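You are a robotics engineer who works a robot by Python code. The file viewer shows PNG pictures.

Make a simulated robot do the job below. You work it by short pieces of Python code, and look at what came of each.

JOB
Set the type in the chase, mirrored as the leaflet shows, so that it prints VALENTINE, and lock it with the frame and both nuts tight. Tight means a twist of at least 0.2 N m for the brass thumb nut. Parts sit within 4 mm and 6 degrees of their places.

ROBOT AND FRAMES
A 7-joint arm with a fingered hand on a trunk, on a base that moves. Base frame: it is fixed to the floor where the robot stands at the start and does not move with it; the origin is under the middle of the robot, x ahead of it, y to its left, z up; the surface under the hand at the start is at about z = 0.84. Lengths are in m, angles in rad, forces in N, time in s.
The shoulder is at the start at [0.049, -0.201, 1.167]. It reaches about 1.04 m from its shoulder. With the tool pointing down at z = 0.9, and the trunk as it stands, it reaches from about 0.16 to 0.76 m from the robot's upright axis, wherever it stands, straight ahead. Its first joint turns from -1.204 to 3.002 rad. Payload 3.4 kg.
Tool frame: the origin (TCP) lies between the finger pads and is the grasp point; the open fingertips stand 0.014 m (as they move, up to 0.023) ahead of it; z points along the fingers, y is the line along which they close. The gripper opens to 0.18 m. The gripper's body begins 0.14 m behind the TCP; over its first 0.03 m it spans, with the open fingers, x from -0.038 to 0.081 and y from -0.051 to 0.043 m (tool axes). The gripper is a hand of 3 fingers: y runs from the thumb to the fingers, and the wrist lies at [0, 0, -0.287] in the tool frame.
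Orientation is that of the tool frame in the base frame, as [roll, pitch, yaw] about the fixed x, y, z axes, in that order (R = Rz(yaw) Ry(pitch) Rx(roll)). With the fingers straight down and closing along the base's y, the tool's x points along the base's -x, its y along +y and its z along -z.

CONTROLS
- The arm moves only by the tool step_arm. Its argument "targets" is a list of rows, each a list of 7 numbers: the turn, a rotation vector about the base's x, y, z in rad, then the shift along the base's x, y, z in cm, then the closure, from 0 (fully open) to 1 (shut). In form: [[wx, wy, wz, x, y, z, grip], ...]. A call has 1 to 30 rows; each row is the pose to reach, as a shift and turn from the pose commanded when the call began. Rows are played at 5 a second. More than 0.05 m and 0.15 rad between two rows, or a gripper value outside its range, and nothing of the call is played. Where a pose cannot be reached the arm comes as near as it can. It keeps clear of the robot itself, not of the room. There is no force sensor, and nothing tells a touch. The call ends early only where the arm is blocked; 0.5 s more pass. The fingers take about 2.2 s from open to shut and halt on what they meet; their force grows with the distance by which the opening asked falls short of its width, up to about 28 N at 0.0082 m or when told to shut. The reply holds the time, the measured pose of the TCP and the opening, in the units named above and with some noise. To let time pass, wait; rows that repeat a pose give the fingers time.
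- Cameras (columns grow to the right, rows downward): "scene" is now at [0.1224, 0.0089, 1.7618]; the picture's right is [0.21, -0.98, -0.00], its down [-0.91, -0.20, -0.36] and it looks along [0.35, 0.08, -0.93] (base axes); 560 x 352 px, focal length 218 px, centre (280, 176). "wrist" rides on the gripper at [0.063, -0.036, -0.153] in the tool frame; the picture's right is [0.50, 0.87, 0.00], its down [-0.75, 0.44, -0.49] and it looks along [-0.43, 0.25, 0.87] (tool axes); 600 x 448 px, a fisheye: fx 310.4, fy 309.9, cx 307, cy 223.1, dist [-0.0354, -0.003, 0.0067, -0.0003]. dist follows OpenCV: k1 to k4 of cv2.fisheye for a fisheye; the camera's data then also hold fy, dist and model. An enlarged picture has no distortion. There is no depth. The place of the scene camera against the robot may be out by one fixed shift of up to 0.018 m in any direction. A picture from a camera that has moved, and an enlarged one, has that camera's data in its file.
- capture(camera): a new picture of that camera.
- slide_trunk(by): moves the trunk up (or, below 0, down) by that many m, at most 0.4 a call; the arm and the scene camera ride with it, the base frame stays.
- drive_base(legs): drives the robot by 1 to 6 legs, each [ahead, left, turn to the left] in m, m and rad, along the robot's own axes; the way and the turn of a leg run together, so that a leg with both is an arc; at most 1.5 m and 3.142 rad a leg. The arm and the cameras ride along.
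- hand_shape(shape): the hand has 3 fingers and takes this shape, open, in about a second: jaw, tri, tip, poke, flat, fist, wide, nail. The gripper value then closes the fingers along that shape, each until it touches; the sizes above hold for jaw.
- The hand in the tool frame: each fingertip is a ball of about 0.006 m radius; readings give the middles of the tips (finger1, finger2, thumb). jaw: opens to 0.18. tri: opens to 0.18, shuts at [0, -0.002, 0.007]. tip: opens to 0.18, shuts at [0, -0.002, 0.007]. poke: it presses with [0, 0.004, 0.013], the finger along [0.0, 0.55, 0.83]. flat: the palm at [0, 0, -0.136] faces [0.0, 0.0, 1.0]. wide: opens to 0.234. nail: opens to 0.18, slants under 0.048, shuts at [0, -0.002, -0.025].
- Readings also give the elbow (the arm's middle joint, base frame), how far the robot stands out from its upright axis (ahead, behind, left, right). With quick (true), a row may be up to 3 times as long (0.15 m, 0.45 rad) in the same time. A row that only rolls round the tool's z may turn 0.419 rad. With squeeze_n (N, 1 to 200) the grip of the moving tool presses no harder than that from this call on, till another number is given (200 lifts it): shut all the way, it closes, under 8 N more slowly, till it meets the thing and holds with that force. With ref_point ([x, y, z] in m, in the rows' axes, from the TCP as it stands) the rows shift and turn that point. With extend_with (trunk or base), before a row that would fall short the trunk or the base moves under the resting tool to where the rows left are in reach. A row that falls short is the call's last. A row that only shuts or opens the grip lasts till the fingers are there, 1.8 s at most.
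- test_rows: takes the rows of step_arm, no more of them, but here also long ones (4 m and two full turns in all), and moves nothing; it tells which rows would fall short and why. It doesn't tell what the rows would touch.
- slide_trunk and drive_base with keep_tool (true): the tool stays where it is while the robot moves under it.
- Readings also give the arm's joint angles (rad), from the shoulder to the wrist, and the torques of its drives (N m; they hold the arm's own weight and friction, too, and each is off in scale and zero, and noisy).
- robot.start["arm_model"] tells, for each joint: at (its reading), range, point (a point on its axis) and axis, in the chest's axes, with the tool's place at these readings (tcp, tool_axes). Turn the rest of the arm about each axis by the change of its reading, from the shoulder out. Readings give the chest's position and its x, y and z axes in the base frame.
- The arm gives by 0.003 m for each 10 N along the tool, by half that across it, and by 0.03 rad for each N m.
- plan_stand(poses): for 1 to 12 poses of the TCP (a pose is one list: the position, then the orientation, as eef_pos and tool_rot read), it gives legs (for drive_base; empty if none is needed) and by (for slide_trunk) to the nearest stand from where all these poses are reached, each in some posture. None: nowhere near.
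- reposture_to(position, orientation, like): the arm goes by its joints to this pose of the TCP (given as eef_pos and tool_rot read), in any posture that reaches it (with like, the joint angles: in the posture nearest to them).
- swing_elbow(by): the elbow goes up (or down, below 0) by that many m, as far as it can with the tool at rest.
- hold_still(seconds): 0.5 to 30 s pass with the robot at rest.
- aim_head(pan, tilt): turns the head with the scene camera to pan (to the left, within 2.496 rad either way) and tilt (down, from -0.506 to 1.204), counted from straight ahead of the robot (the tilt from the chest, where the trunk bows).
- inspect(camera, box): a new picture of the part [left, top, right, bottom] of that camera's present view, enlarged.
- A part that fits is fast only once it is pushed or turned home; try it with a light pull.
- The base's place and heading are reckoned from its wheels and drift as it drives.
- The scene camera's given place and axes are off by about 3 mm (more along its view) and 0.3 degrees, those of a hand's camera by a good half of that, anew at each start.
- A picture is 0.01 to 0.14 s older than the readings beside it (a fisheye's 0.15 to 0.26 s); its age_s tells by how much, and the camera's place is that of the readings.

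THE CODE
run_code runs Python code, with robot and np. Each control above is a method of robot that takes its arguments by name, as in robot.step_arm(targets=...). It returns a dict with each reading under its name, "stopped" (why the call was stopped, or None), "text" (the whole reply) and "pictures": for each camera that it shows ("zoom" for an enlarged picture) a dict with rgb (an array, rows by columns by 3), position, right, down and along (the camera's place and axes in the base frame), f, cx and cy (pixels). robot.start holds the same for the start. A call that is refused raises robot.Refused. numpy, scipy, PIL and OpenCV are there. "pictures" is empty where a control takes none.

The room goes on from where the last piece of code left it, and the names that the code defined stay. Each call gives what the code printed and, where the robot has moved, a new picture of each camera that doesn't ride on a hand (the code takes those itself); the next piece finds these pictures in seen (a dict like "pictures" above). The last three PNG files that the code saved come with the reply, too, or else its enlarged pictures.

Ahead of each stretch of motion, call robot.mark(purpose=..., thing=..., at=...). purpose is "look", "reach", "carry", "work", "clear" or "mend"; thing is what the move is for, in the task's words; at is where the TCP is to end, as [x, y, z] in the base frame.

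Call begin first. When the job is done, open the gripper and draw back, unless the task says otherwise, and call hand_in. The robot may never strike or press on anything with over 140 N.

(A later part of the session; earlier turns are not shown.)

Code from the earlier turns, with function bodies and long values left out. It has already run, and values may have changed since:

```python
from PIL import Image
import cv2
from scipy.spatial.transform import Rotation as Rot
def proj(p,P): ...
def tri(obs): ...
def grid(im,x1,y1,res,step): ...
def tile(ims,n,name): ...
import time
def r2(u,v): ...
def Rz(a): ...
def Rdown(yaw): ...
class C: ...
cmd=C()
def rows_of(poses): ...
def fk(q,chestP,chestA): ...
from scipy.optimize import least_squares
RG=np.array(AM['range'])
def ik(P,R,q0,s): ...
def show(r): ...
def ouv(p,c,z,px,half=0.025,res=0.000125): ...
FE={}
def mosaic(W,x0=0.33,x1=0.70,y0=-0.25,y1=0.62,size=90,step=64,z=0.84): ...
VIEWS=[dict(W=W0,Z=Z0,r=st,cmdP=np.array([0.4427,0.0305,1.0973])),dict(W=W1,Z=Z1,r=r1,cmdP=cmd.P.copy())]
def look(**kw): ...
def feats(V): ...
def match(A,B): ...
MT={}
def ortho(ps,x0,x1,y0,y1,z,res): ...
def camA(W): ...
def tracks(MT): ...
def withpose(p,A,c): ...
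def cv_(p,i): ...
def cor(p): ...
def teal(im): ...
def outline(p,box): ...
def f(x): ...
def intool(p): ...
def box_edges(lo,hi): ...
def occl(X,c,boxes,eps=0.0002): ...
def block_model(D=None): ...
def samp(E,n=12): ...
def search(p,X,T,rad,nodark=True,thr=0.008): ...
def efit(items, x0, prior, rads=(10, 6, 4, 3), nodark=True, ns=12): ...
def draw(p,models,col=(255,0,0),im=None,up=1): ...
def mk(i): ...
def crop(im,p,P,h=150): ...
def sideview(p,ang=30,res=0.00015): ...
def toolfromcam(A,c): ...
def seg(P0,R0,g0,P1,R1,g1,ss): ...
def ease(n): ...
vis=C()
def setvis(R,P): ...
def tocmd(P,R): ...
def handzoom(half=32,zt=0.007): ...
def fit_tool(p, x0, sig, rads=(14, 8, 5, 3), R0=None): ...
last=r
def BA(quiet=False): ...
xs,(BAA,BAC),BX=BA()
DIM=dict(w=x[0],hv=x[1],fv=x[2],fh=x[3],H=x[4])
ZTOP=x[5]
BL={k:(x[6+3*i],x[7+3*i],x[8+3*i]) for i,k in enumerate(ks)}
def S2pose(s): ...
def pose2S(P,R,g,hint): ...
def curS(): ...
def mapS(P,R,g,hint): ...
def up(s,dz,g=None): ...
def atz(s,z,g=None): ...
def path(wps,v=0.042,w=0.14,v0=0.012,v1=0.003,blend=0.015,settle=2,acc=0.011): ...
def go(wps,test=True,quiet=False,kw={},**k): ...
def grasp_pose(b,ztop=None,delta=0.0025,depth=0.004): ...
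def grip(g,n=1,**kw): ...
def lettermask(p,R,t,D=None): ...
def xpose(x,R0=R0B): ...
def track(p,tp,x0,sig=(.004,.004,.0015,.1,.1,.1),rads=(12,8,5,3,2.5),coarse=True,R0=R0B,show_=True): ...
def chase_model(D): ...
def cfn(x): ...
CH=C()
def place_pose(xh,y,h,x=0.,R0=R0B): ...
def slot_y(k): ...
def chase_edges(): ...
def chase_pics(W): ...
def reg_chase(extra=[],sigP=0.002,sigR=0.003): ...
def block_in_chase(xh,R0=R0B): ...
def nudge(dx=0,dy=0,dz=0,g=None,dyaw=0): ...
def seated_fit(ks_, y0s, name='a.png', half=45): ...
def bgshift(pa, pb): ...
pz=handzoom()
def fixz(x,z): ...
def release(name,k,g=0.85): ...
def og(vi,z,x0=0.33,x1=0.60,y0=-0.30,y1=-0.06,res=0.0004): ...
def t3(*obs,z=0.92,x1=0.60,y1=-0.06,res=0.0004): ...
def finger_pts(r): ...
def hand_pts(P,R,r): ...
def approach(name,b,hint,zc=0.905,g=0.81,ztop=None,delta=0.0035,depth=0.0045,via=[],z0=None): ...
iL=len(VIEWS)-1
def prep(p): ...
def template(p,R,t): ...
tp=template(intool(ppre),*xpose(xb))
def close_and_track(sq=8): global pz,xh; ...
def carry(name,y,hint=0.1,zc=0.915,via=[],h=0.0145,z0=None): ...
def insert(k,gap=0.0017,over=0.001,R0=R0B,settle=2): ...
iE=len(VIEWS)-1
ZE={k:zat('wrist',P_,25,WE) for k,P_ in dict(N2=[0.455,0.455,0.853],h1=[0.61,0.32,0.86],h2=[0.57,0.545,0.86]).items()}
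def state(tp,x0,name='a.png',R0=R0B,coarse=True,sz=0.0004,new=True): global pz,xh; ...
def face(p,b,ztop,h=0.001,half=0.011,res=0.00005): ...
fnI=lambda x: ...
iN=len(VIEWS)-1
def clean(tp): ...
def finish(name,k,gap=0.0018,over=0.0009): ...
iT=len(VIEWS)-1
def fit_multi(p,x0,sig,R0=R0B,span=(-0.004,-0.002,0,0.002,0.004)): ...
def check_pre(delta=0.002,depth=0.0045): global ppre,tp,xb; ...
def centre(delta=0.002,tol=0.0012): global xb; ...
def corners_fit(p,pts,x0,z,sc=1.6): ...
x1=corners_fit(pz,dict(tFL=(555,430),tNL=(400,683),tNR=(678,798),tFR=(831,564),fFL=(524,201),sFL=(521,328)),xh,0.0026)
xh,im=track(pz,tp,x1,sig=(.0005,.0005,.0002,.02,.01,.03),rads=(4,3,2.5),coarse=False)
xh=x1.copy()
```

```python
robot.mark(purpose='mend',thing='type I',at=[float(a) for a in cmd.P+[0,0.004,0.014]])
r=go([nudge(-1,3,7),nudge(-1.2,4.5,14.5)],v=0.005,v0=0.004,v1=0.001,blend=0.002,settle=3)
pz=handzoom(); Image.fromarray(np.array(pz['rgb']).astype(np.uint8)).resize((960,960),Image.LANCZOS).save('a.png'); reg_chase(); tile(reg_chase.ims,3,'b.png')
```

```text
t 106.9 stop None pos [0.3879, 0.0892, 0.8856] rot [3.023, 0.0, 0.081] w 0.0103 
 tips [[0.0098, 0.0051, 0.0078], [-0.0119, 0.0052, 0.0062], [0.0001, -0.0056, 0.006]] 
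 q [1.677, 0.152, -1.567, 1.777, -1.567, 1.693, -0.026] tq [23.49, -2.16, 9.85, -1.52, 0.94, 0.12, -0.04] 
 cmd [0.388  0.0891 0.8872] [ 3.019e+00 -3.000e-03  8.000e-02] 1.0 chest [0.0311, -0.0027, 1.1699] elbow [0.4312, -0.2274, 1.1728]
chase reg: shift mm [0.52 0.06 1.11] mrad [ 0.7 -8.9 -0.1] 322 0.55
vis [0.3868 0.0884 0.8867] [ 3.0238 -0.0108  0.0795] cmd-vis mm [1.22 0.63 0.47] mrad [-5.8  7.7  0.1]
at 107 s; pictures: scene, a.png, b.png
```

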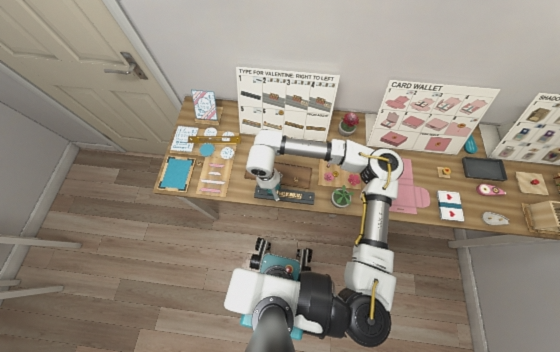

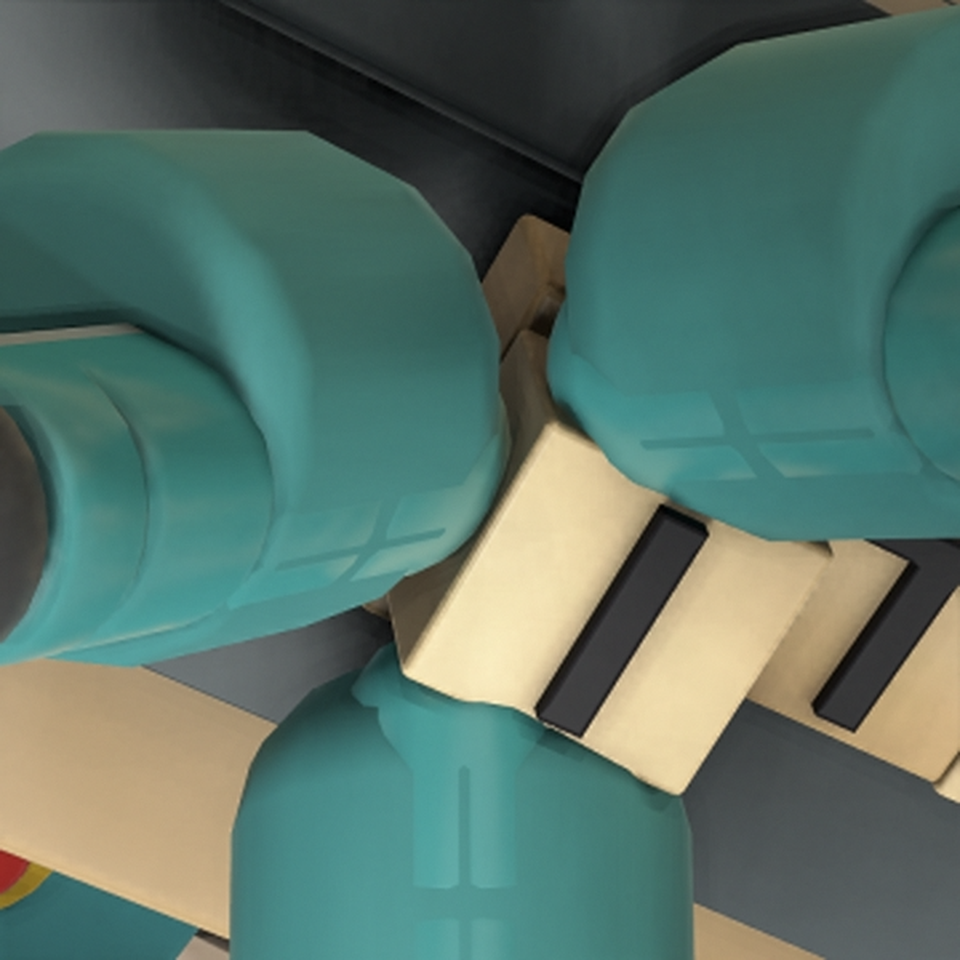

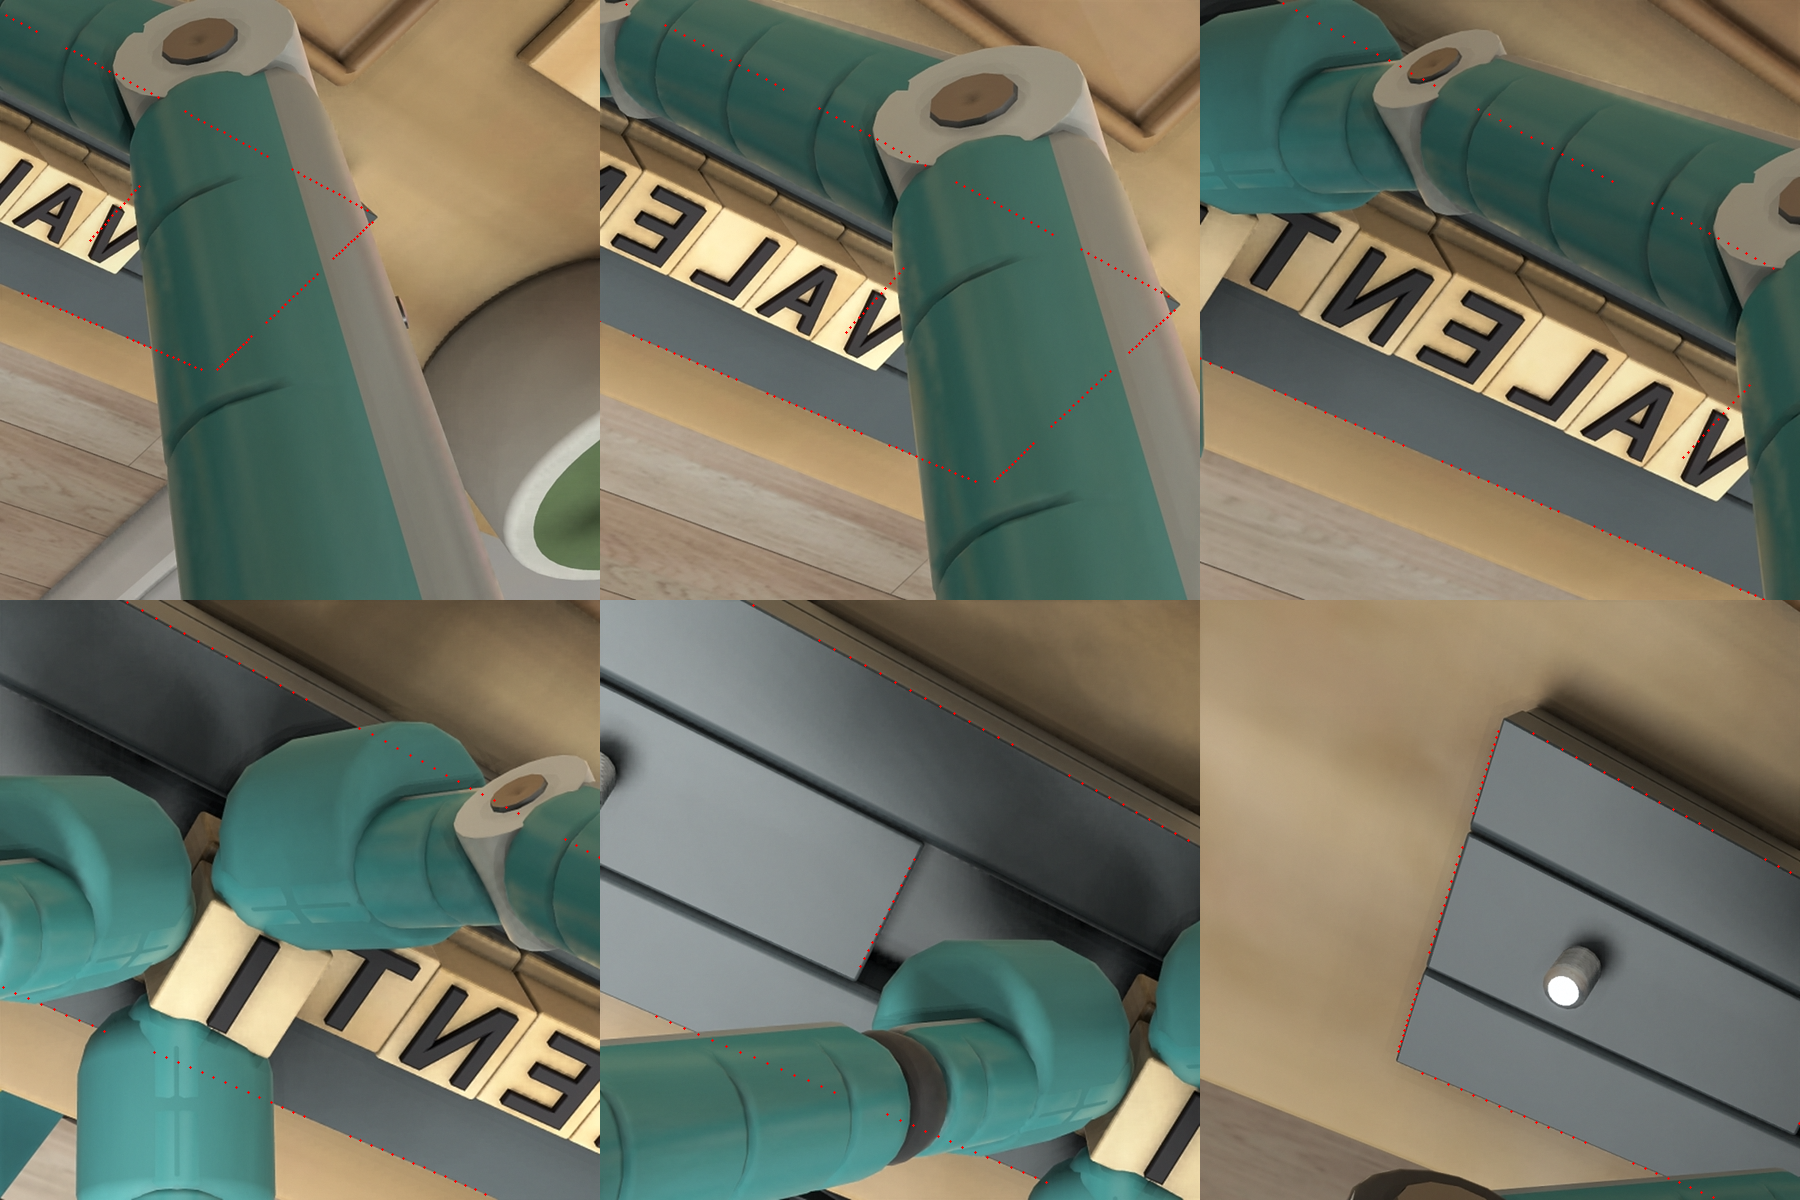

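```python
pts=dict(tFL=(552,419),tNL=(401,674),tNR=(680,798),tFR=(834,556),fFL=(527,210),sFL=(522,328))
for z in (0.002,0.001,0,-0.001): 
    x1=corners_fit(pz,pts,xh,z); block_in_chase(x1)
```

```text
corner fit [-0.54  7.65  2.  ] [ 4.73 -2.19 -1.52] [-0.4  0.7 -0.1  0.5 -0.8 -0.   0.4 -0.8 -0.5  0.7  1.4 -1.1 -0. ]
in chase: top [-0.26 34.41 26.33] foot [-0.89 33.63  4.48] deg [-2.02  1.67  0.65]
corner fit [-0.28  7.46  1.29] [ 4.63 -2.31 -1.51] [-0.6  0.2 -0.7  0.9 -0.5  0.9  1.1 -0.8 -0.6  0.4  1.3 -1.5  1. ]
in chase: top [ 0.   34.68 27.01] foot [-0.68 33.87  5.16] deg [-2.11  1.8   0.63]
corner fit [-0.01  7.27  0.6 ] [ 4.53 -2.44 -1.51] [-0.7 -0.3 -1.2  1.3 -0.3  1.8  1.8 -0.7 -0.7  0.1  1.1 -1.8  2. ]
in chase: top [ 0.26 34.94 27.68] foot [-0.47 34.1   5.83] deg [-2.21  1.92  0.62]
corner fit [ 0.25  7.08 -0.1 ] [ 4.43 -2.57 -1.51] [-0.9 -0.8 -1.8  1.7 -0.   2.7  2.4 -0.7 -0.8 -0.2  1.  -2.2  3. ]
in chase: top [ 0.52 35.21 28.35] foot [-0.25 34.32  6.51] deg [-2.31  2.05  0.61]
at 107 s; pictures: none, as the robot has not moved
```

```python
xh=corners_fit(pz,pts,xh,0.001)
robot.mark(purpose='carry',thing='type I',at=[float(a) for a in place_pose(xh,slot_y(6),0)[0]])
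s1=mapS(*place_pose(xh,slot_y(6)+0.0025,0.0108,x=-0.0002),1.0,cmd.yaw)
r=go([s1],v=0.004,w=0.025,v0=0.004,v1=0.001,settle=3)
def look_mouth(xh,name='a.png'):
    global pz
    pz=handzoom(); reg_chase(); block_in_chase(xh); q=intool(pz); im=cv2.resize(np.array(pz['rgb']).astype(np.uint8),None,fx=1.6,fy=1.6,interpolation=cv2.INTER_CUBIC)
    im=(255*(im/255.)**0.7).astype(np.uint8)
    Ec,Bc=chase_model(CH.D); X,T=samp(Ec,60); Rr,tt=vis.R.T@CH.R,vis.R.T@(CH.t-vis.P); v=~occl(X,Rr.T@(q['position']-tt),Bc)
    for u,w_ in (proj(q,X[v]@Rr.T+tt)+.5)*1.6-.5:
        if abs(u)<3000 and abs(w_)<3000: cv2.circle(im,(int(round(u)),int(round(w_))),1,(0,255,0),-1)
    im=draw(q,[(*block_model(),*xpose(xh))],im=im,up=1.6); Image.fromarray(im).save(name)
look_mouth(xh)
```

```text
corner fit [-0.28  7.46  1.29] [ 4.63 -2.31 -1.51] [-0.6  0.2 -0.7  0.9 -0.5  0.9  1.1 -0.8 -0.6  0.4  1.3 -1.5  1. ]
t 108.2 stop None pos [0.3874, 0.0875, 0.8831] rot [3.061, -0.034, 0.069] w 0.0103 
 tips [[0.0098, 0.0051, 0.0078], [-0.0119, 0.0052, 0.0062], [0.0001, -0.0056, 0.006]] 
 q [1.67, 0.182, -1.564, 1.827, -1.6, 1.66, 0.007] tq [23.46, -1.12, 9.66, -0.77, 0.89, -0.04, -0.07] 
 cmd [0.388  0.0879 0.8828] [ 3.056 -0.033  0.068] 1.0 chest [0.031, -0.0028, 1.1699] elbow [0.433, -0.2417, 1.172]
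chase reg: shift mm [-0.02  0.21  0.57] mrad [-1.  -8.6 -2.8] 330 0.59
vis [0.387  0.0872 0.8825] [ 3.0586 -0.0408  0.0651] cmd-vis mm [1.   0.74 0.27] mrad [-3.1  7.3  2.6]
in chase: top [-1.000e-02  3.342e+01  2.250e+01] foot [-3.000e-02  3.336e+01  6.200e-01] deg [-0.15  0.04 -0.14]
at 108 s; pictures: scene, a.png
```

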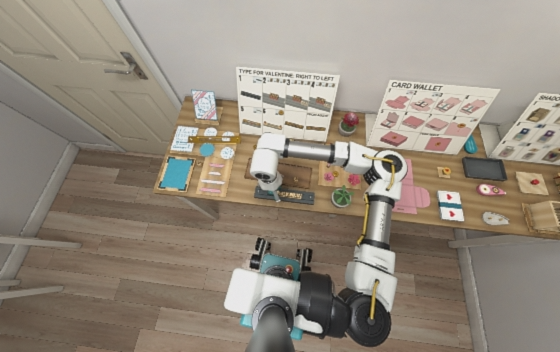

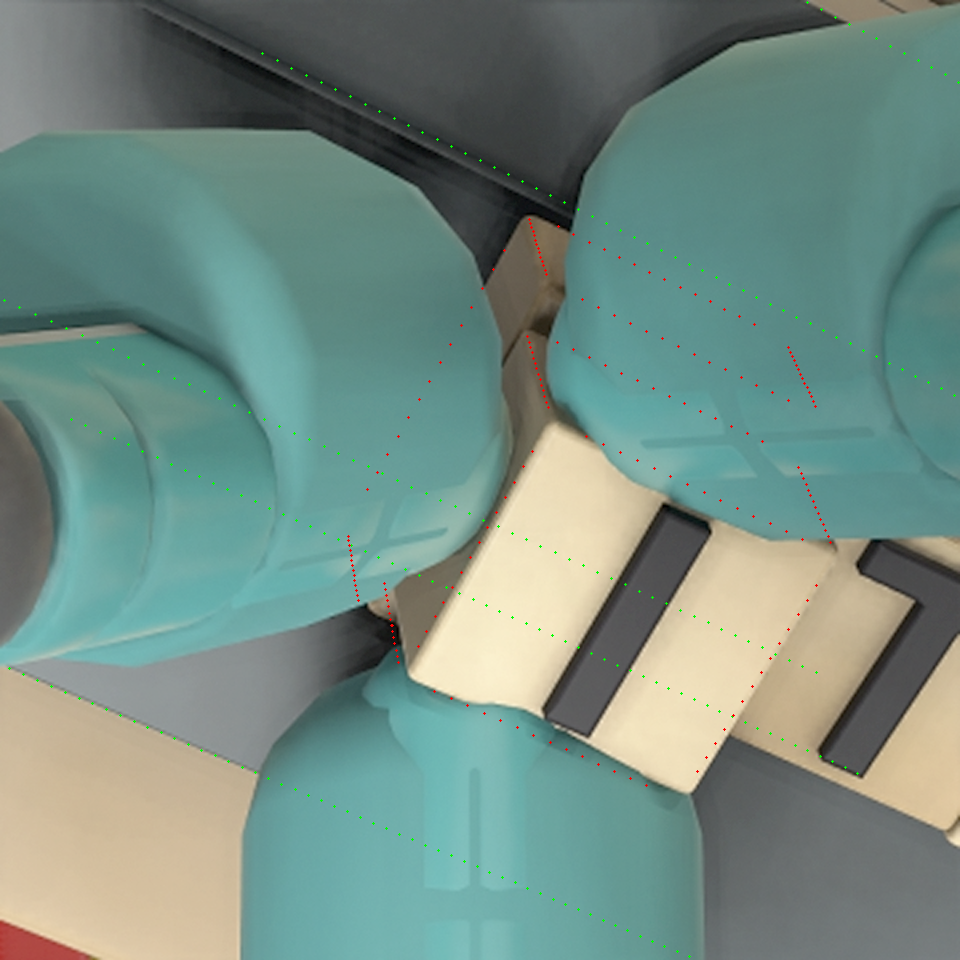

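```python
xh=corners_fit(pz,dict(tFL=(552,419),tNL=(408,679),tNR=(691,797),tFR=(838,548),fFL=(528,212),sFL=(523,329)),xh,0.001); block_in_chase(xh)
s1=mapS(*place_pose(xh,slot_y(6)+0.0022,0.0075,x=-0.0001),1.0,cmd.yaw); print((s1-curS()).round(4))
r=go([s1],v=0.002,w=0.02,v0=0.002,v1=0.001,settle=2)
look_mouth(xh)
```

```text
corner fit [-0.06  7.64  1.22] [ 4.17 -2.45 -3.15] [-1.   0.2 -0.6  0.2 -0.1  0.2  1.4  0.2 -0.8  0.5  1.1 -1.1  0.7]
in chase: top [ 0.2  33.24 22.6 ] foot [ 0.11 33.    0.72] deg [-0.64  0.25  1.48]
[-0.0001 -0.     -0.0035 -0.0262  0.0104 -0.0014  0.    ]
t 109.3 stop None pos [0.3858, 0.0895, 0.8794] rot [3.071, -0.031, 0.044] w 0.0103 
 tips [[0.0098, 0.0051, 0.0078], [-0.0119, 0.0052, 0.0062], [0.0001, -0.0056, 0.006]] 
 q [1.662, 0.188, -1.566, 1.829, -1.606, 1.649, 0.026] tq [23.48, -2.18, 9.73, -1.08, 0.86, 0.0, -0.04] 
 cmd [0.3879 0.0879 0.8792] [ 3.067 -0.037  0.042] 1.0 chest [0.0311, -0.0028, 1.1699] elbow [0.4313, -0.2408, 1.1682]
chase reg: shift mm [-0.25 -0.96  1.45] mrad [ 0.6 -0.2  2. ] 320 0.55
vis [0.3874 0.0874 0.8792] [ 3.0707 -0.0306  0.0446] cmd-vis mm [0.46 0.52 0.02] mrad [-3.3 -6.8 -3.2]
in chase: top [ 0.5  33.42 19.22] foot [ 0.19 33.46 -2.66] deg [0.08 0.81 0.33]
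at 109 s; pictures: scene, a.png
```

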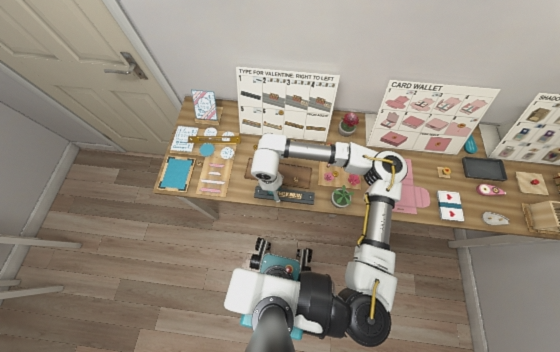

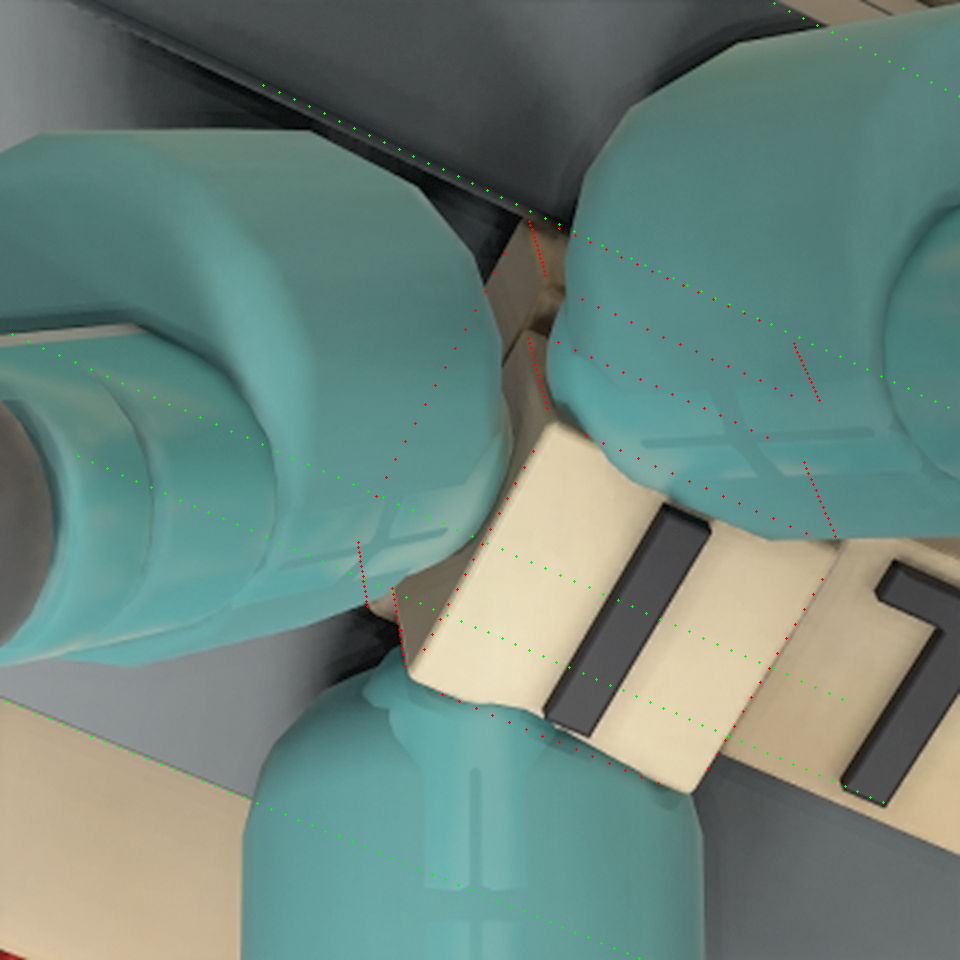

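```python
r=go([nudge(-0.1,-0.3,-6.8),nudge(-0.1,-3.3,-7.0)],v=0.004,v0=0.003,v1=0.002,blend=0.001,settle=2)
look_mouth(xh,'b.png')
if vis.dP[2]>-0.0015:
    robot.mark(purpose='clear',thing='type I',at=[float(a) for a in cmd.P+[0,0,0.03]])
    r=grip(0.85,2); seated_fit(None,[slot_y(6)]); print(slot_y(6))
```

```text
t 110.5 stop None pos [0.3877, 0.0869, 0.8715] rot [3.071, -0.031, 0.046] w 0.0097 
 tips [[0.01, 0.004, 0.0066], [-0.0116, 0.0059, 0.0069], [0.0001, -0.0056, 0.006]] 
 q [1.651, 0.195, -1.574, 1.836, -1.618, 1.641, 0.024] tq [22.38, -1.13, 8.46, -0.66, 1.01, 0.39, -0.12] 
 cmd [0.3881 0.0846 0.8722] [ 3.067 -0.037  0.042] 1.0 chest [0.0309, -0.0027, 1.1699] elbow [0.4316, -0.2448, 1.1619]
chase reg: shift mm [-0.07  0.22  0.91] mrad [ 0.2  2.  -0.9] 329 0.47
vis [0.387  0.0856 0.8721] [ 3.0718 -0.0288  0.0445] cmd-vis mm [ 1.1  -1.01  0.15] mrad [-4.2 -8.7 -3.1]
in chase: top [-0.11 31.7  12.08] foot [-0.45 31.76 -9.79] deg [0.15 0.91 0.33]
t 111.9 stop None pos [0.3879, 0.0864, 0.8713] rot [3.072, -0.031, 0.046] w 0.031 
 tips [[0.0169, 0.0096, 0.0066], [-0.0226, 0.0119, 0.0064], [-0.0003, -0.0194, 0.007]] 
 q [1.651, 0.197, -1.574, 1.836, -1.616, 1.642, 0.024] tq [22.9, -2.27, 8.98, -1.0, 0.95, 0.19, -0.01] 
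 cmd [0.3881 0.0846 0.8722] [ 3.067 -0.037  0.042] 0.85 chest [0.0309, -0.0027, 1.1699] elbow [0.4327, -0.2407, 1.1653]
chase reg: shift mm [-0.01 -0.25  1.  ] mrad [-2.3  0.1  0.4] 290 0.44
vis [0.3872 0.0846 0.872 ] [ 3.0683 -0.0293  0.0451] cmd-vis mm [ 0.86 -0.05  0.25] mrad [-0.8 -8.1 -3.6]
seated [ 0.06 30.97 12.07] [-0.75  0.46  1.26] 180 0.65
0.031049999999999994
at 112 s; pictures: scene, b.png, a.png
```

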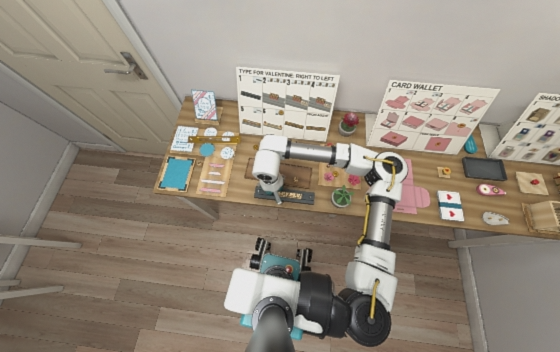

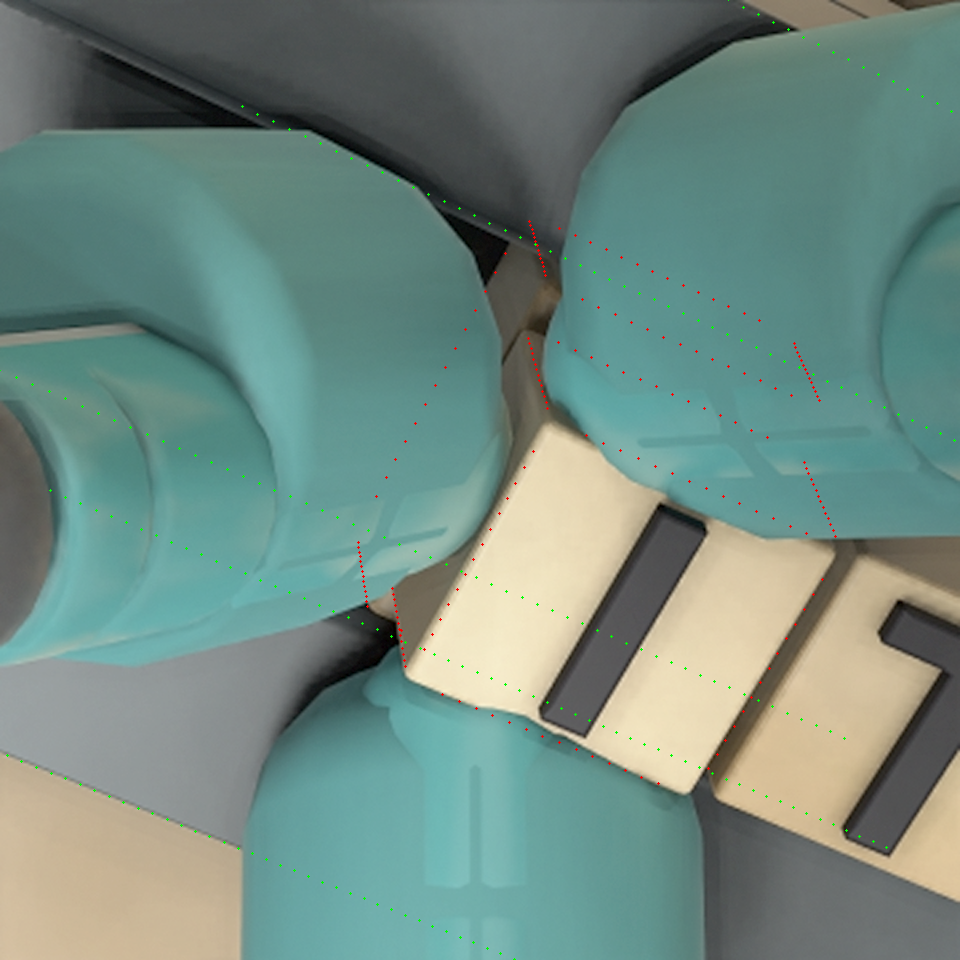

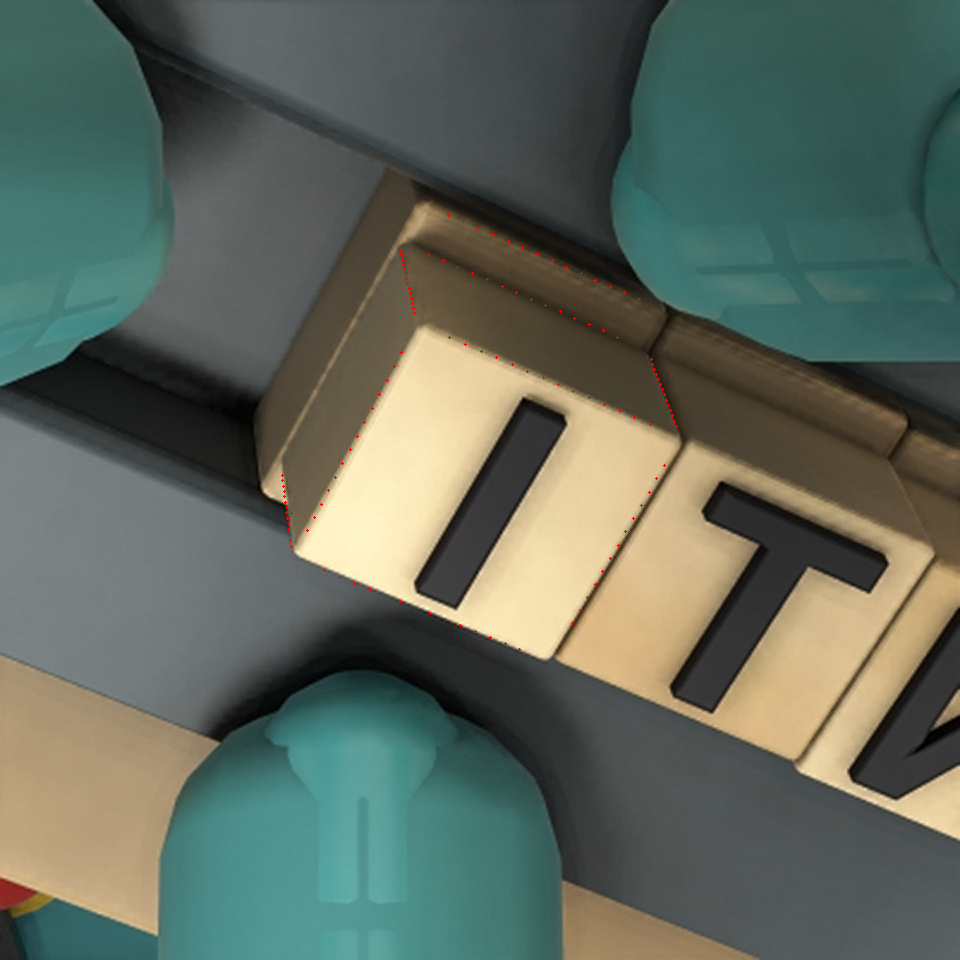

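```python
t0=time.time()
def match(A,B,tol=0.006):
    ms=cv2.BFMatcher().knnMatch(A['de'],B['de'],k=2); out=[]
    for m,n in ms:
        i,j=m.queryIdx,m.trainIdx
        if m.distance<0.75*n.distance and np.linalg.norm(A['P'][i]-B['P'][j])<0.05 and A['sz'][i]<14 and abs((A['ang'][i]-B['ang'][j]+180)%360-180)<20:
            nn=np.cross(A['d'][i],B['d'][j]); e=(B['W']['position']-A['W']['position'])@nn/np.linalg.norm(nn)
            if abs(e)<tol: out.append((i,j))
    return np.array(out).reshape(-1,2)
def addview(i):
    feats(VIEWS[i])
    for a in range(i):
        if a!=3 and 'de' in VIEWS[a]:
            m=match(VIEWS[a],VIEWS[i]); 
            if len(m)>8: MT[a,i]=m
    print(i,{k:len(m) for k,m in MT.items() if k[1]==i})
for i in (iL,iE,iN,iT): addview(i)
BAA0,BAC0=BAA.copy(),BAC.copy()
xs,(BAA,BAC),BX=BA(); print(time.time()-t0)
print(((BAC[:5]-BAC0[:5])*1000).round(2))
for k in ['V0','L0','E10','T0','sL','sR','cNL','cFR','cNR']:
    X,e=tri([(cv_(p,i),u,v) for i,(p,u,v) in enumerate(FE[k])]); print(k,X.round(4),np.round(e,4))
def og2(vi,z,x0,x1,y0,y1,res,step=0.02):
    V=VIEWS[vi]; ps=[cv_(p,vi) for p in V['Z']]
    base=ortho([cv_(V['W'],vi)],x0,x1,y0,y1,z,res); o=ortho(ps,x0,x1,y0,y1,z,res); m=o.sum(2)>0; base[m]=o[m]
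    return grid(base,x1,y1,res,step)
Image.fromarray(og2(1,0.863,0.40,0.68,0.27,0.62,0.0003,0.04)).save('a.png')
Image.fromarray(og2(iE,0.863,0.40,0.68,0.27,0.62,0.0003,0.04)).save('b.png')
```

```text
5 {(0, 5): 25, (1, 5): 12}
6 {(0, 6): 152, (1, 6): 67}
7 {(0, 7): 37, (1, 7): 21, (2, 7): 12, (4, 7): 12, (6, 7): 70}
8 {(0, 8): 29, (1, 8): 24, (2, 8): 13, (4, 8): 10}
mount [-2.22  0.7  -0.25 -3.62  1.27 -0.82] cost 761.5 med res mm 0.04445459176986301
[[-0.19 -0.14 -0.06  0.16 -1.58 -0.03]
 [-0.12 -0.34 -0.67  0.35 -1.1  -0.59]
 [-0.26  1.05 -0.58  0.19  1.39 -9.09]
 [-0.    0.   -0.    0.   -0.   -0.  ]
 [-0.21 -0.36 -0.49  0.18  0.27 -0.94]
 [ 0.68  0.3   0.06 -2.1   0.02  1.14]
 [-0.06  0.42  0.62 -0.96  1.18 -0.65]
 [ 0.21  0.09  0.04  0.09  0.57  0.62]
 [-0.43 -0.34 -0.12  1.41 -0.2  -0.21]]
46.376099586486816
[[-0.6  -0.52  0.07]
 [-0.19 -0.48  0.2 ]
 [-0.27 -0.49  0.07]
 [-0.38 -0.16  0.34]
 [-0.26 -0.46  0.03]]
V0 [5.991e-01 8.000e-04 8.628e-01] [0.0001 0.0001]
L0 [ 0.4239 -0.1174  0.863 ] [0.0001 0.0001]
E10 [0.5071 0.2975 0.863 ] [0.0001 0.0001]
T0 [ 0.6647 -0.0383  0.8627] [0.0001 0.0001]
sL [0.3796 0.1565 0.8709] [0. 0.]
sR [ 0.3999 -0.0644  0.8709] [0.0001 0.0001]
cNL [0.3522 0.1728 0.8591] [0.0001 0.0001]
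cFR [ 0.4273 -0.0809  0.8585] [0.0001 0.0001]
cNR [ 0.3761 -0.0856  0.859 ] [0. 0.]
at 112 s; pictures: a.png, b.png
```

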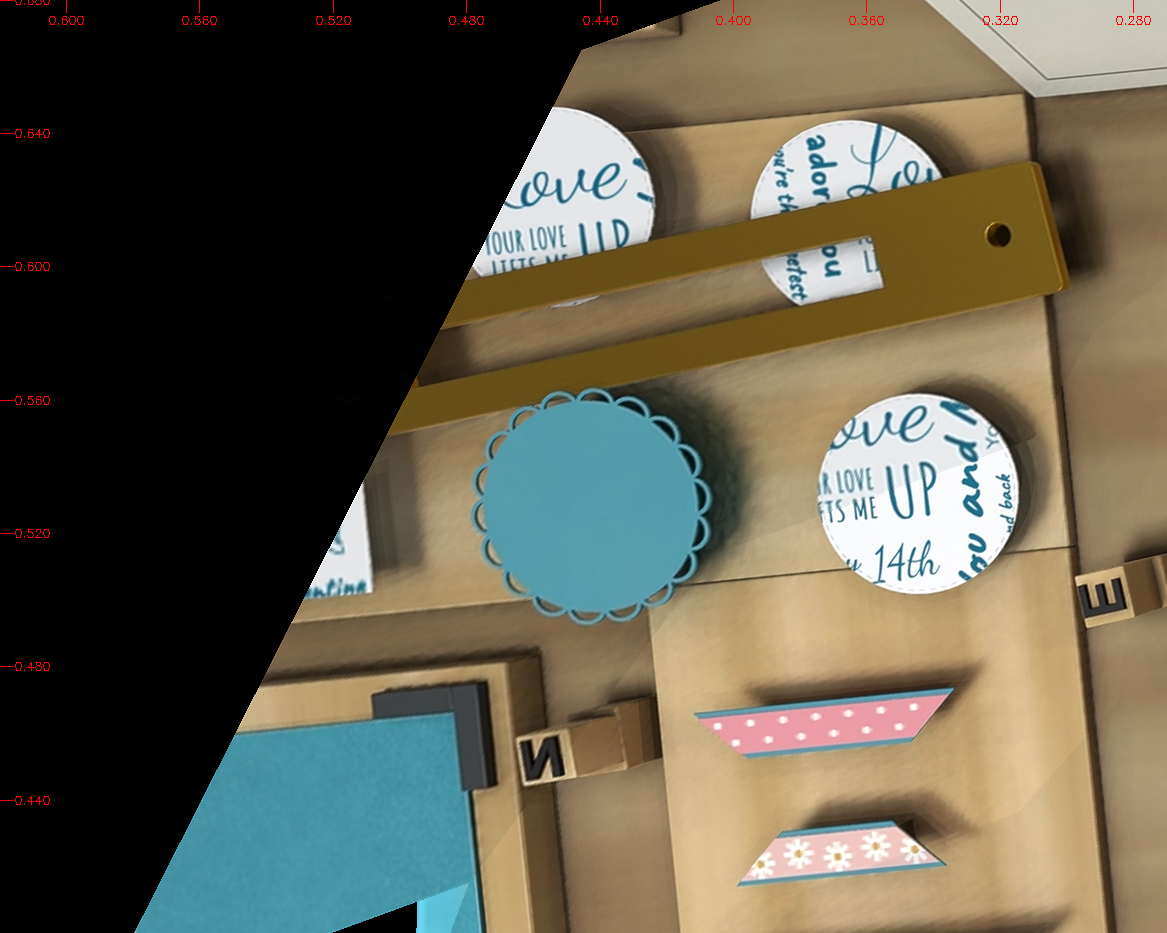

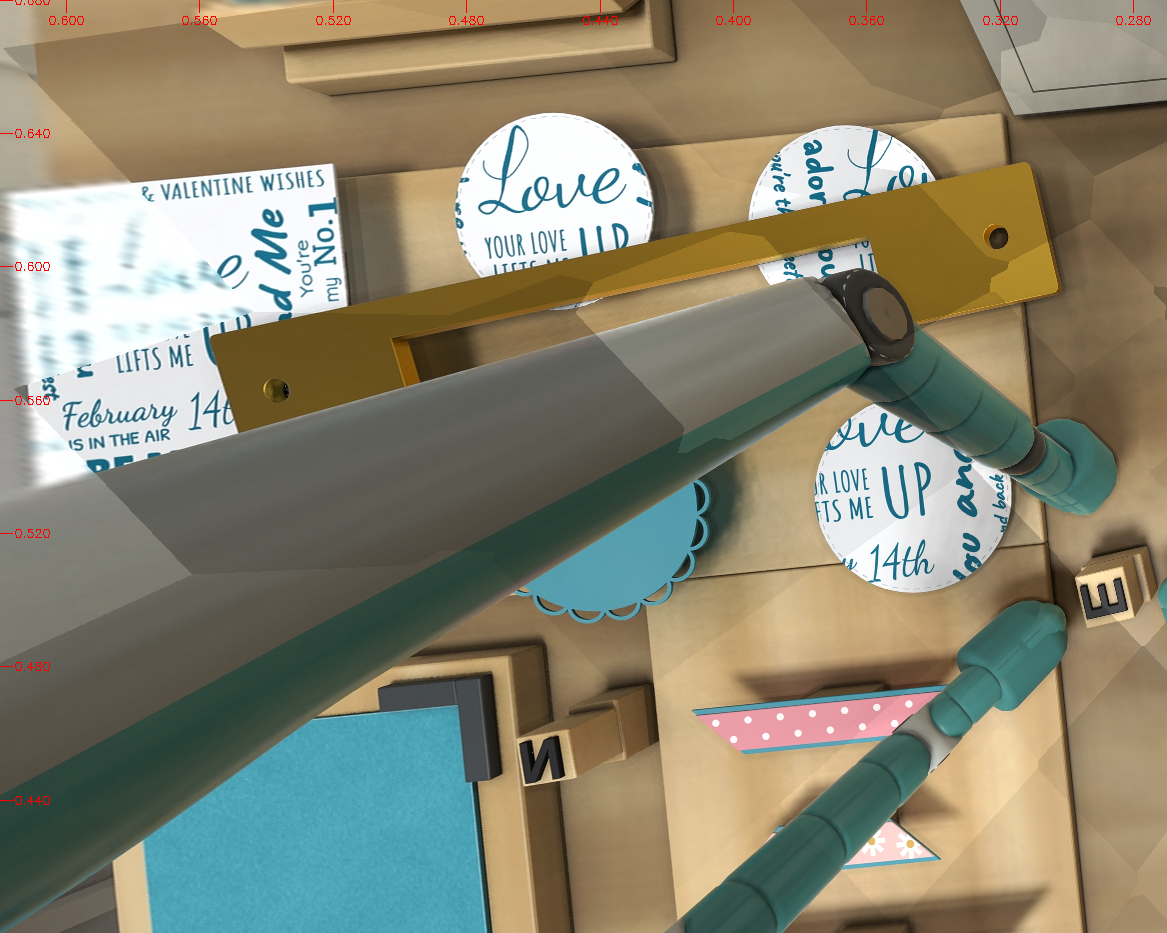

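```python
kw=dict(z=0.863,x1=0.68,y1=0.62,res=0.0003)
print('jig wood corner',t3((1,505,661),(iE,513,657),**kw))
print('guide corner',t3((1,486,681),(iE,491,672),**kw),t3((1,488,785),(iE,491,779),**kw))
print('guide inner',t3((1,462,791),(iE,466,781),**kw))
print('strip tip',t3((1,694,713),(iE,692,710),**kw),t3((1,737,886),(1,737,886),**kw) if 0 else '')
print('hole1',t3((1,997,235),(iE,996,237),**kw))
print('frame corner',t3((1,1031,162),(iE,1028,162),**kw),t3((1,1061,288),(iE,1059,290),**kw))
print('window corner',t3((1,870,236),(iE,869,239),**kw))
print('N2 corners',t3((1,516,736),(iE,519,737),**kw),t3((1,577,777),(iE,578,778),**kw))
print('scallop',t3((1,588,624),(iE,587,623),**kw))
p1=[p for p in VIEWS[1]['Z'] if (lambda uv:60<uv[0]<540 and 60<uv[1]<540)(proj(cv_(p,1),np.array([0.4525,0.4565,0.855])))]
items=[(cv_(p,1),fnI) for p in p1[:1]]+[(cv_(ZE['N2'],iE),fnI)]
x0=np.array([0.4528,0.4562,ZTOP,np.radians(9)]); xN=efit(items,x0,lambda x:[(x[2]-ZTOP)/0.0002]); print(xN,efit.n,efit.rms); BL['N2']=(xN[0],xN[1],xN[3])
tile([draw(p,[fn(xN)]) for p,fn in items],2,'a.png')
P,R=grasp_pose(BL['N2'],delta=0.002); sg=mapS(P,R,0.83,0)
Ss=path([atz(curS(),0.91),atz(sg,0.91),sg]); print(robot.test_rows(targets=rows_of([S2pose(s) for s in Ss]))['text'])
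for h in hand_pts(P,R,0.0215): print(h[[0,11,23,35]].round(4))
```

```text
jig wood corner (array([0.4795, 0.4766, 0.8564]), array([0.0006, 0.0006]))
guide corner (array([0.4707, 0.4949, 0.8481]), array([0., 0.])) (array([0.4417, 0.4819, 0.8569]), array([0.0001, 0.0001]))
guide inner (array([0.438 , 0.4963, 0.8524]), array([0., 0.]))
strip tip (array([0.4644, 0.417 , 0.8586]), array([0.0001, 0.0001])) 
hole1 (array([0.6094, 0.3219, 0.8616]), array([0.0002, 0.0002]))
frame corner (array([0.6317, 0.3119, 0.8617]), array([0.0002, 0.0002])) (array([0.5934, 0.3029, 0.8612]), array([0.0002, 0.0002]))
window corner (array([0.6092, 0.3614, 0.8603]), array([0.0002, 0.0002]))
N2 corners (array([0.4597, 0.4622, 0.8647]), array([0.0003, 0.0003])) (array([0.4473, 0.4449, 0.8643]), array([0.0001, 0.0001]))
scallop (array([0.492 , 0.4468, 0.8606]), array([0.0001, 0.0001]))
[0.45231748 0.45690871 0.86260255 0.17395788] 170 0.5728389069635558
would fall short: row 8, 9, 10, 11, 12, 13, 14, 15, 16, 17 (row 8: joint 2 at its end (1 is at the shoulder); short by 0.015 m and 0.0 rad; no clear posture reaches the last pose from here; it does with the base 0.141 m ahead and 0.141 to the left; it does with the tool turned by [0.524, 0.087, 0.0] rad about the base axes; with extend_with the robot looks for a place from which the rows are in reach)
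fingertips at the last pose, as now bent (base frame): [[0.47, 0.453, 0.859], [0.432, 0.443, 0.859], [0.448, 0.479, 0.859]]
[[0.4722 0.4515 0.859 ]
 [0.4966 0.4426 0.89  ]
 [0.5108 0.4374 0.9388]
 [0.482  0.4479 1.011 ]]
[[0.4355 0.4451 0.859 ]
 [0.4156 0.4284 0.89  ]
 [0.4039 0.4186 0.9388]
 [0.4274 0.4383 1.011 ]]
[[0.4483 0.4801 0.859 ]
 [0.4438 0.5056 0.89  ]
 [0.4411 0.5206 0.9388]
 [0.4464 0.4904 1.011 ]]
at 112 s; pictures: scene, a.png
```

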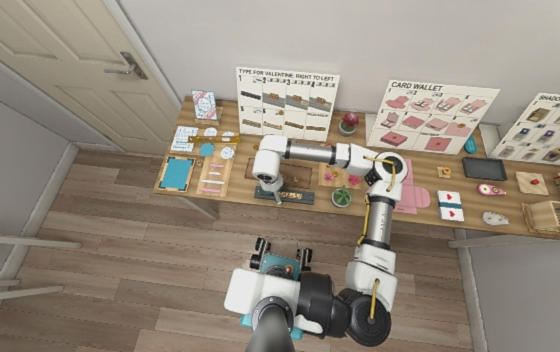

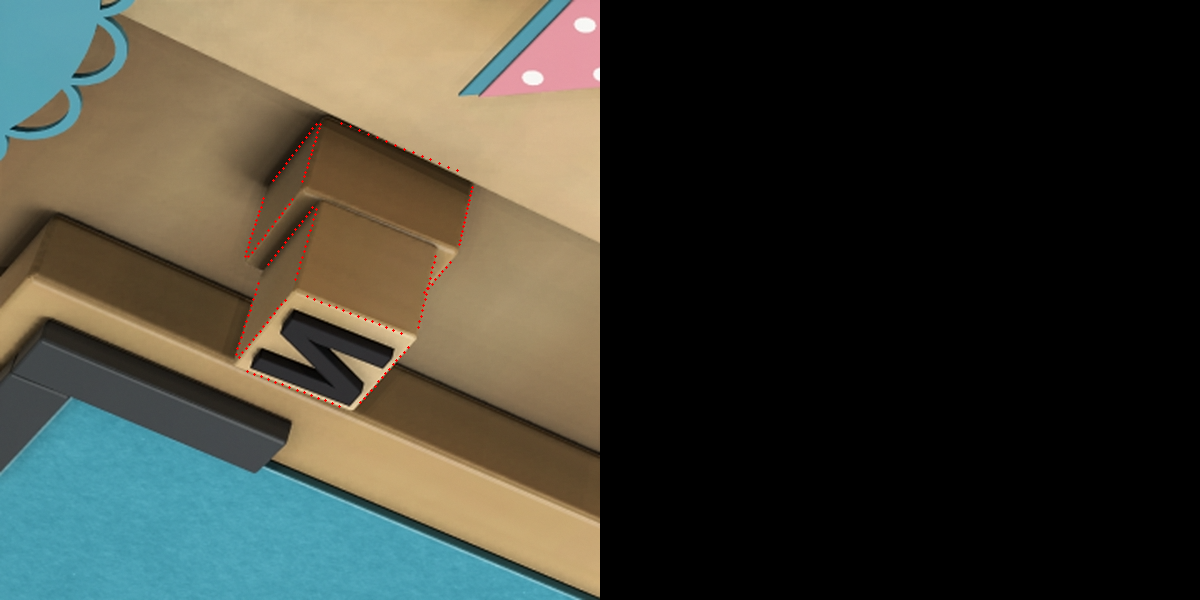

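```python
def pl(P,R): return [float(a) for a in [*P,*Rot.from_matrix(R).as_euler('xyz')]]
Ry_=lambda a,ax:Rot.from_rotvec(np.array(ax)*a).as_matrix()
cand=dict(N2=grasp_pose(BL['N2'],delta=0.002),slot=(np.array([0.386,0.105,0.873]),Rdown(0.09)),
 E2=(np.array([0.59,0.115,0.86]),Ry_(np.radians(-15),[0.34,0.94,0])@Rdown(1.22)),
 E2b=(np.array([0.585,0.14,0.86]),Ry_(np.radians(60),[1,0.1,0])@Rdown(0.1)),
 frame=(np.array([0.60,0.402,0.867]),Rdown(np.radians(12-90))),frame2=(np.array([0.40,0.016,0.873]),Rdown(np.radians(5.3-90))),
 nut1=(np.array([0.594,0.227,0.855]),Rdown(0)),nut2=(np.array([0.535,-0.16,0.858]),Rdown(0)),sL=(np.array([0.38,0.157,0.875]),Rdown(0)),sR=(np.array([0.40,-0.064,0.875]),Rdown(0)))
for k,(P,R) in cand.items(): print(k,R[:,2].round(2),end='; ')
print(robot.plan_stand(poses=[pl(*v) for v in cand.values()])['text'])
q0=np.array(last['joint angles'])
for dx,dy,th in [(0,0.17,0),(0,0.20,0),(0,0.23,0),(0,0,0.45),(0,0.1,0.2)]:
    print('base',dx,dy,th)
    for k,(P,R) in cand.items():
        Pb=Rz(-th)@(P-[dx,dy,0]); Rb=Rz(-th)@R; q=q0.copy()
        for P_,R_,_ in seg(cmd.P,cmd.R,0,Pb,Rb,0,np.linspace(0.2,1,4)): q=ik(P_,R_,q,last)
        print('  ',k,q.round(2),'LIMIT' if ((q<RG[:,0]+0.05)|(q>RG[:,1]-0.05)).any() else '',np.linalg.norm(fk(q,last['chest position'],last['chest axes'])[0]-Pb).round(3))
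```

```text
N2 [ 0. -0. -1.]; slot [ 0. -0. -1.]; E2 [ 0.24 -0.09 -0.97]; E2b [-0.09  0.86 -0.5 ]; frame [-0. -0. -1.]; frame2 [-0. -0. -1.]; nut1 [ 0. -0. -1.]; nut2 [ 0. -0. -1.]; sL [ 0. -0. -1.]; sR [ 0. -0. -1.]; legs: [[0.075, 0.225, 0.0]]
by: 0.0
base 0 0.17 0
   N2 [ 1.62 -0.28 -1.55  1.08 -1.63  1.58 -0.39]  0.0
   slot [ 1.62  0.69 -1.55  2.1  -1.6   1.58 -0.25]  0.0
   E2 [ 1.67  0.52 -1.61  1.64 -1.83  1.51 -1.65]  0.0
   E2b [ 1.06  0.78 -1.18  1.33 -0.89  1.15 -1.51]  0.0
   frame [ 1.63 -0.26 -1.54  0.65 -1.62  1.57  0.7 ]  0.0
   frame2 [ 1.62  0.95 -1.54  2.13 -1.6   1.58  1.09]  0.0
   nut1 [ 1.61  0.23 -1.55  1.22 -1.63  1.56 -0.58]  0.0
   nut2 [ 1.61  1.12 -1.55  1.63 -1.6   1.54 -1.06]  0.0
   sL [ 1.62  0.54 -1.54  2.05 -1.6   1.59 -0.06]  0.0
   sR [ 1.63  1.18 -1.55  2.13 -1.59  1.57 -0.61]  0.0
base 0 0.2 0
   N2 [ 1.62 -0.19 -1.55  1.19 -1.63  1.58 -0.37]  0.0
   slot [ 1.62  0.78 -1.55  2.13 -1.6   1.58 -0.31]  0.0
   E2 [ 1.67  0.59 -1.61  1.68 -1.83  1.5  -1.69]  0.0
   E2b [ 1.07  0.82 -1.19  1.31 -0.85  1.18 -1.56]  0.0
   frame [ 1.63 -0.16 -1.54  0.79 -1.62  1.57  0.74]  0.0
   frame2 [ 1.62  1.04 -1.55  2.14 -1.59  1.57  1.01]  0.0
   nut1 [ 1.61  0.31 -1.55  1.28 -1.63  1.56 -0.6 ]  0.0
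   nut2 [ 1.61  1.16 -1.55  1.6  -1.59  1.53 -1.13]  0.0
   sL [ 1.62  0.63 -1.54  2.09 -1.6   1.59 -0.1 ]  0.0
   sR [ 1.63  1.26 -1.55  2.12 -1.59  1.57 -0.71]  0.0
base 0 0.23 0
   N2 [ 1.62 -0.11 -1.55  1.29 -1.62  1.58 -0.35]  0.0
   slot [ 1.62  0.87 -1.55  2.16 -1.6   1.58 -0.38]  0.0
   E2 [ 1.66  0.66 -1.6   1.71 -1.84  1.49 -1.73]  0.0
   E2b [ 1.07  0.86 -1.21  1.29 -0.81  1.22 -1.61]  0.0
   frame [ 1.63 -0.07 -1.54  0.9  -1.62  1.57  0.76]  0.0
   frame2 [ 1.62  1.12 -1.55  2.14 -1.59  1.57  0.92]  0.0
   nut1 [ 1.61  0.38 -1.55  1.33 -1.62  1.56 -0.62]  0.0
   nut2 [ 1.61  1.2  -1.55  1.56 -1.59  1.53 -1.21]  0.0
   sL [ 1.62  0.72 -1.54  2.13 -1.6   1.59 -0.16]  0.0
   sR [ 1.63  1.33 -1.55  2.1  -1.58  1.56 -0.8 ]  0.0
base 0 0 0.45
   N2 [ 1.63 -0.22 -1.54  0.68 -1.63  1.57 -0.39]  0.0
   slot [ 1.62  0.71 -1.55  2.09 -1.6   1.58  0.16]  0.0
   E2 [ 1.69  0.67 -1.64  1.68 -1.81  1.58 -1.33]  0.0
   E2b [ 0.92  1.14 -1.19  1.67 -0.82  0.69 -1.36]  0.0
   frame [ 1.64 -0.19 -1.53  0.31 -1.62  1.56  0.73]  0.0
   frame2 [ 1.62  1.   -1.55  2.23 -1.6   1.57  1.59]  0.0
   nut1 [ 1.61  0.43 -1.54  1.22 -1.62  1.56 -0.33]  0.0
   nut2 [ 1.61  1.46 -1.57  1.97 -1.6   1.52 -0.61]  0.0
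   sL [ 1.63  0.57 -1.54  1.98 -1.6   1.59  0.29]  0.0
   sR [ 1.63  1.27 -1.55  2.34 -1.59  1.57 -0.06]  0.0
base 0 0.1 0.2
   N2 [ 1.62 -0.23 -1.54  0.95 -1.63  1.58 -0.36]  0.0
   slot [ 1.62  0.71 -1.55  2.13 -1.6   1.58 -0.04]  0.0
   E2 [ 1.68  0.6  -1.62  1.69 -1.83  1.54 -1.49]  0.0
   E2b [ 0.99  0.96 -1.17  1.51 -0.86  0.95 -1.44]  0.0
   frame [ 1.63 -0.19 -1.54  0.58 -1.62  1.57  0.76]  0.0
   frame2 [ 1.62  1.   -1.55  2.21 -1.6   1.57  1.32]  0.0
   nut1 [ 1.61  0.34 -1.55  1.26 -1.62  1.56 -0.45]  0.0
   nut2 [ 1.61  1.3  -1.56  1.81 -1.6   1.53 -0.86]  0.0
   sL [ 1.62  0.56 -1.54  2.05 -1.6   1.59  0.12]  0.0
   sR [ 1.63  1.26 -1.55  2.25 -1.59  1.57 -0.37]  0.0
at 112 s; pictures: scene
```

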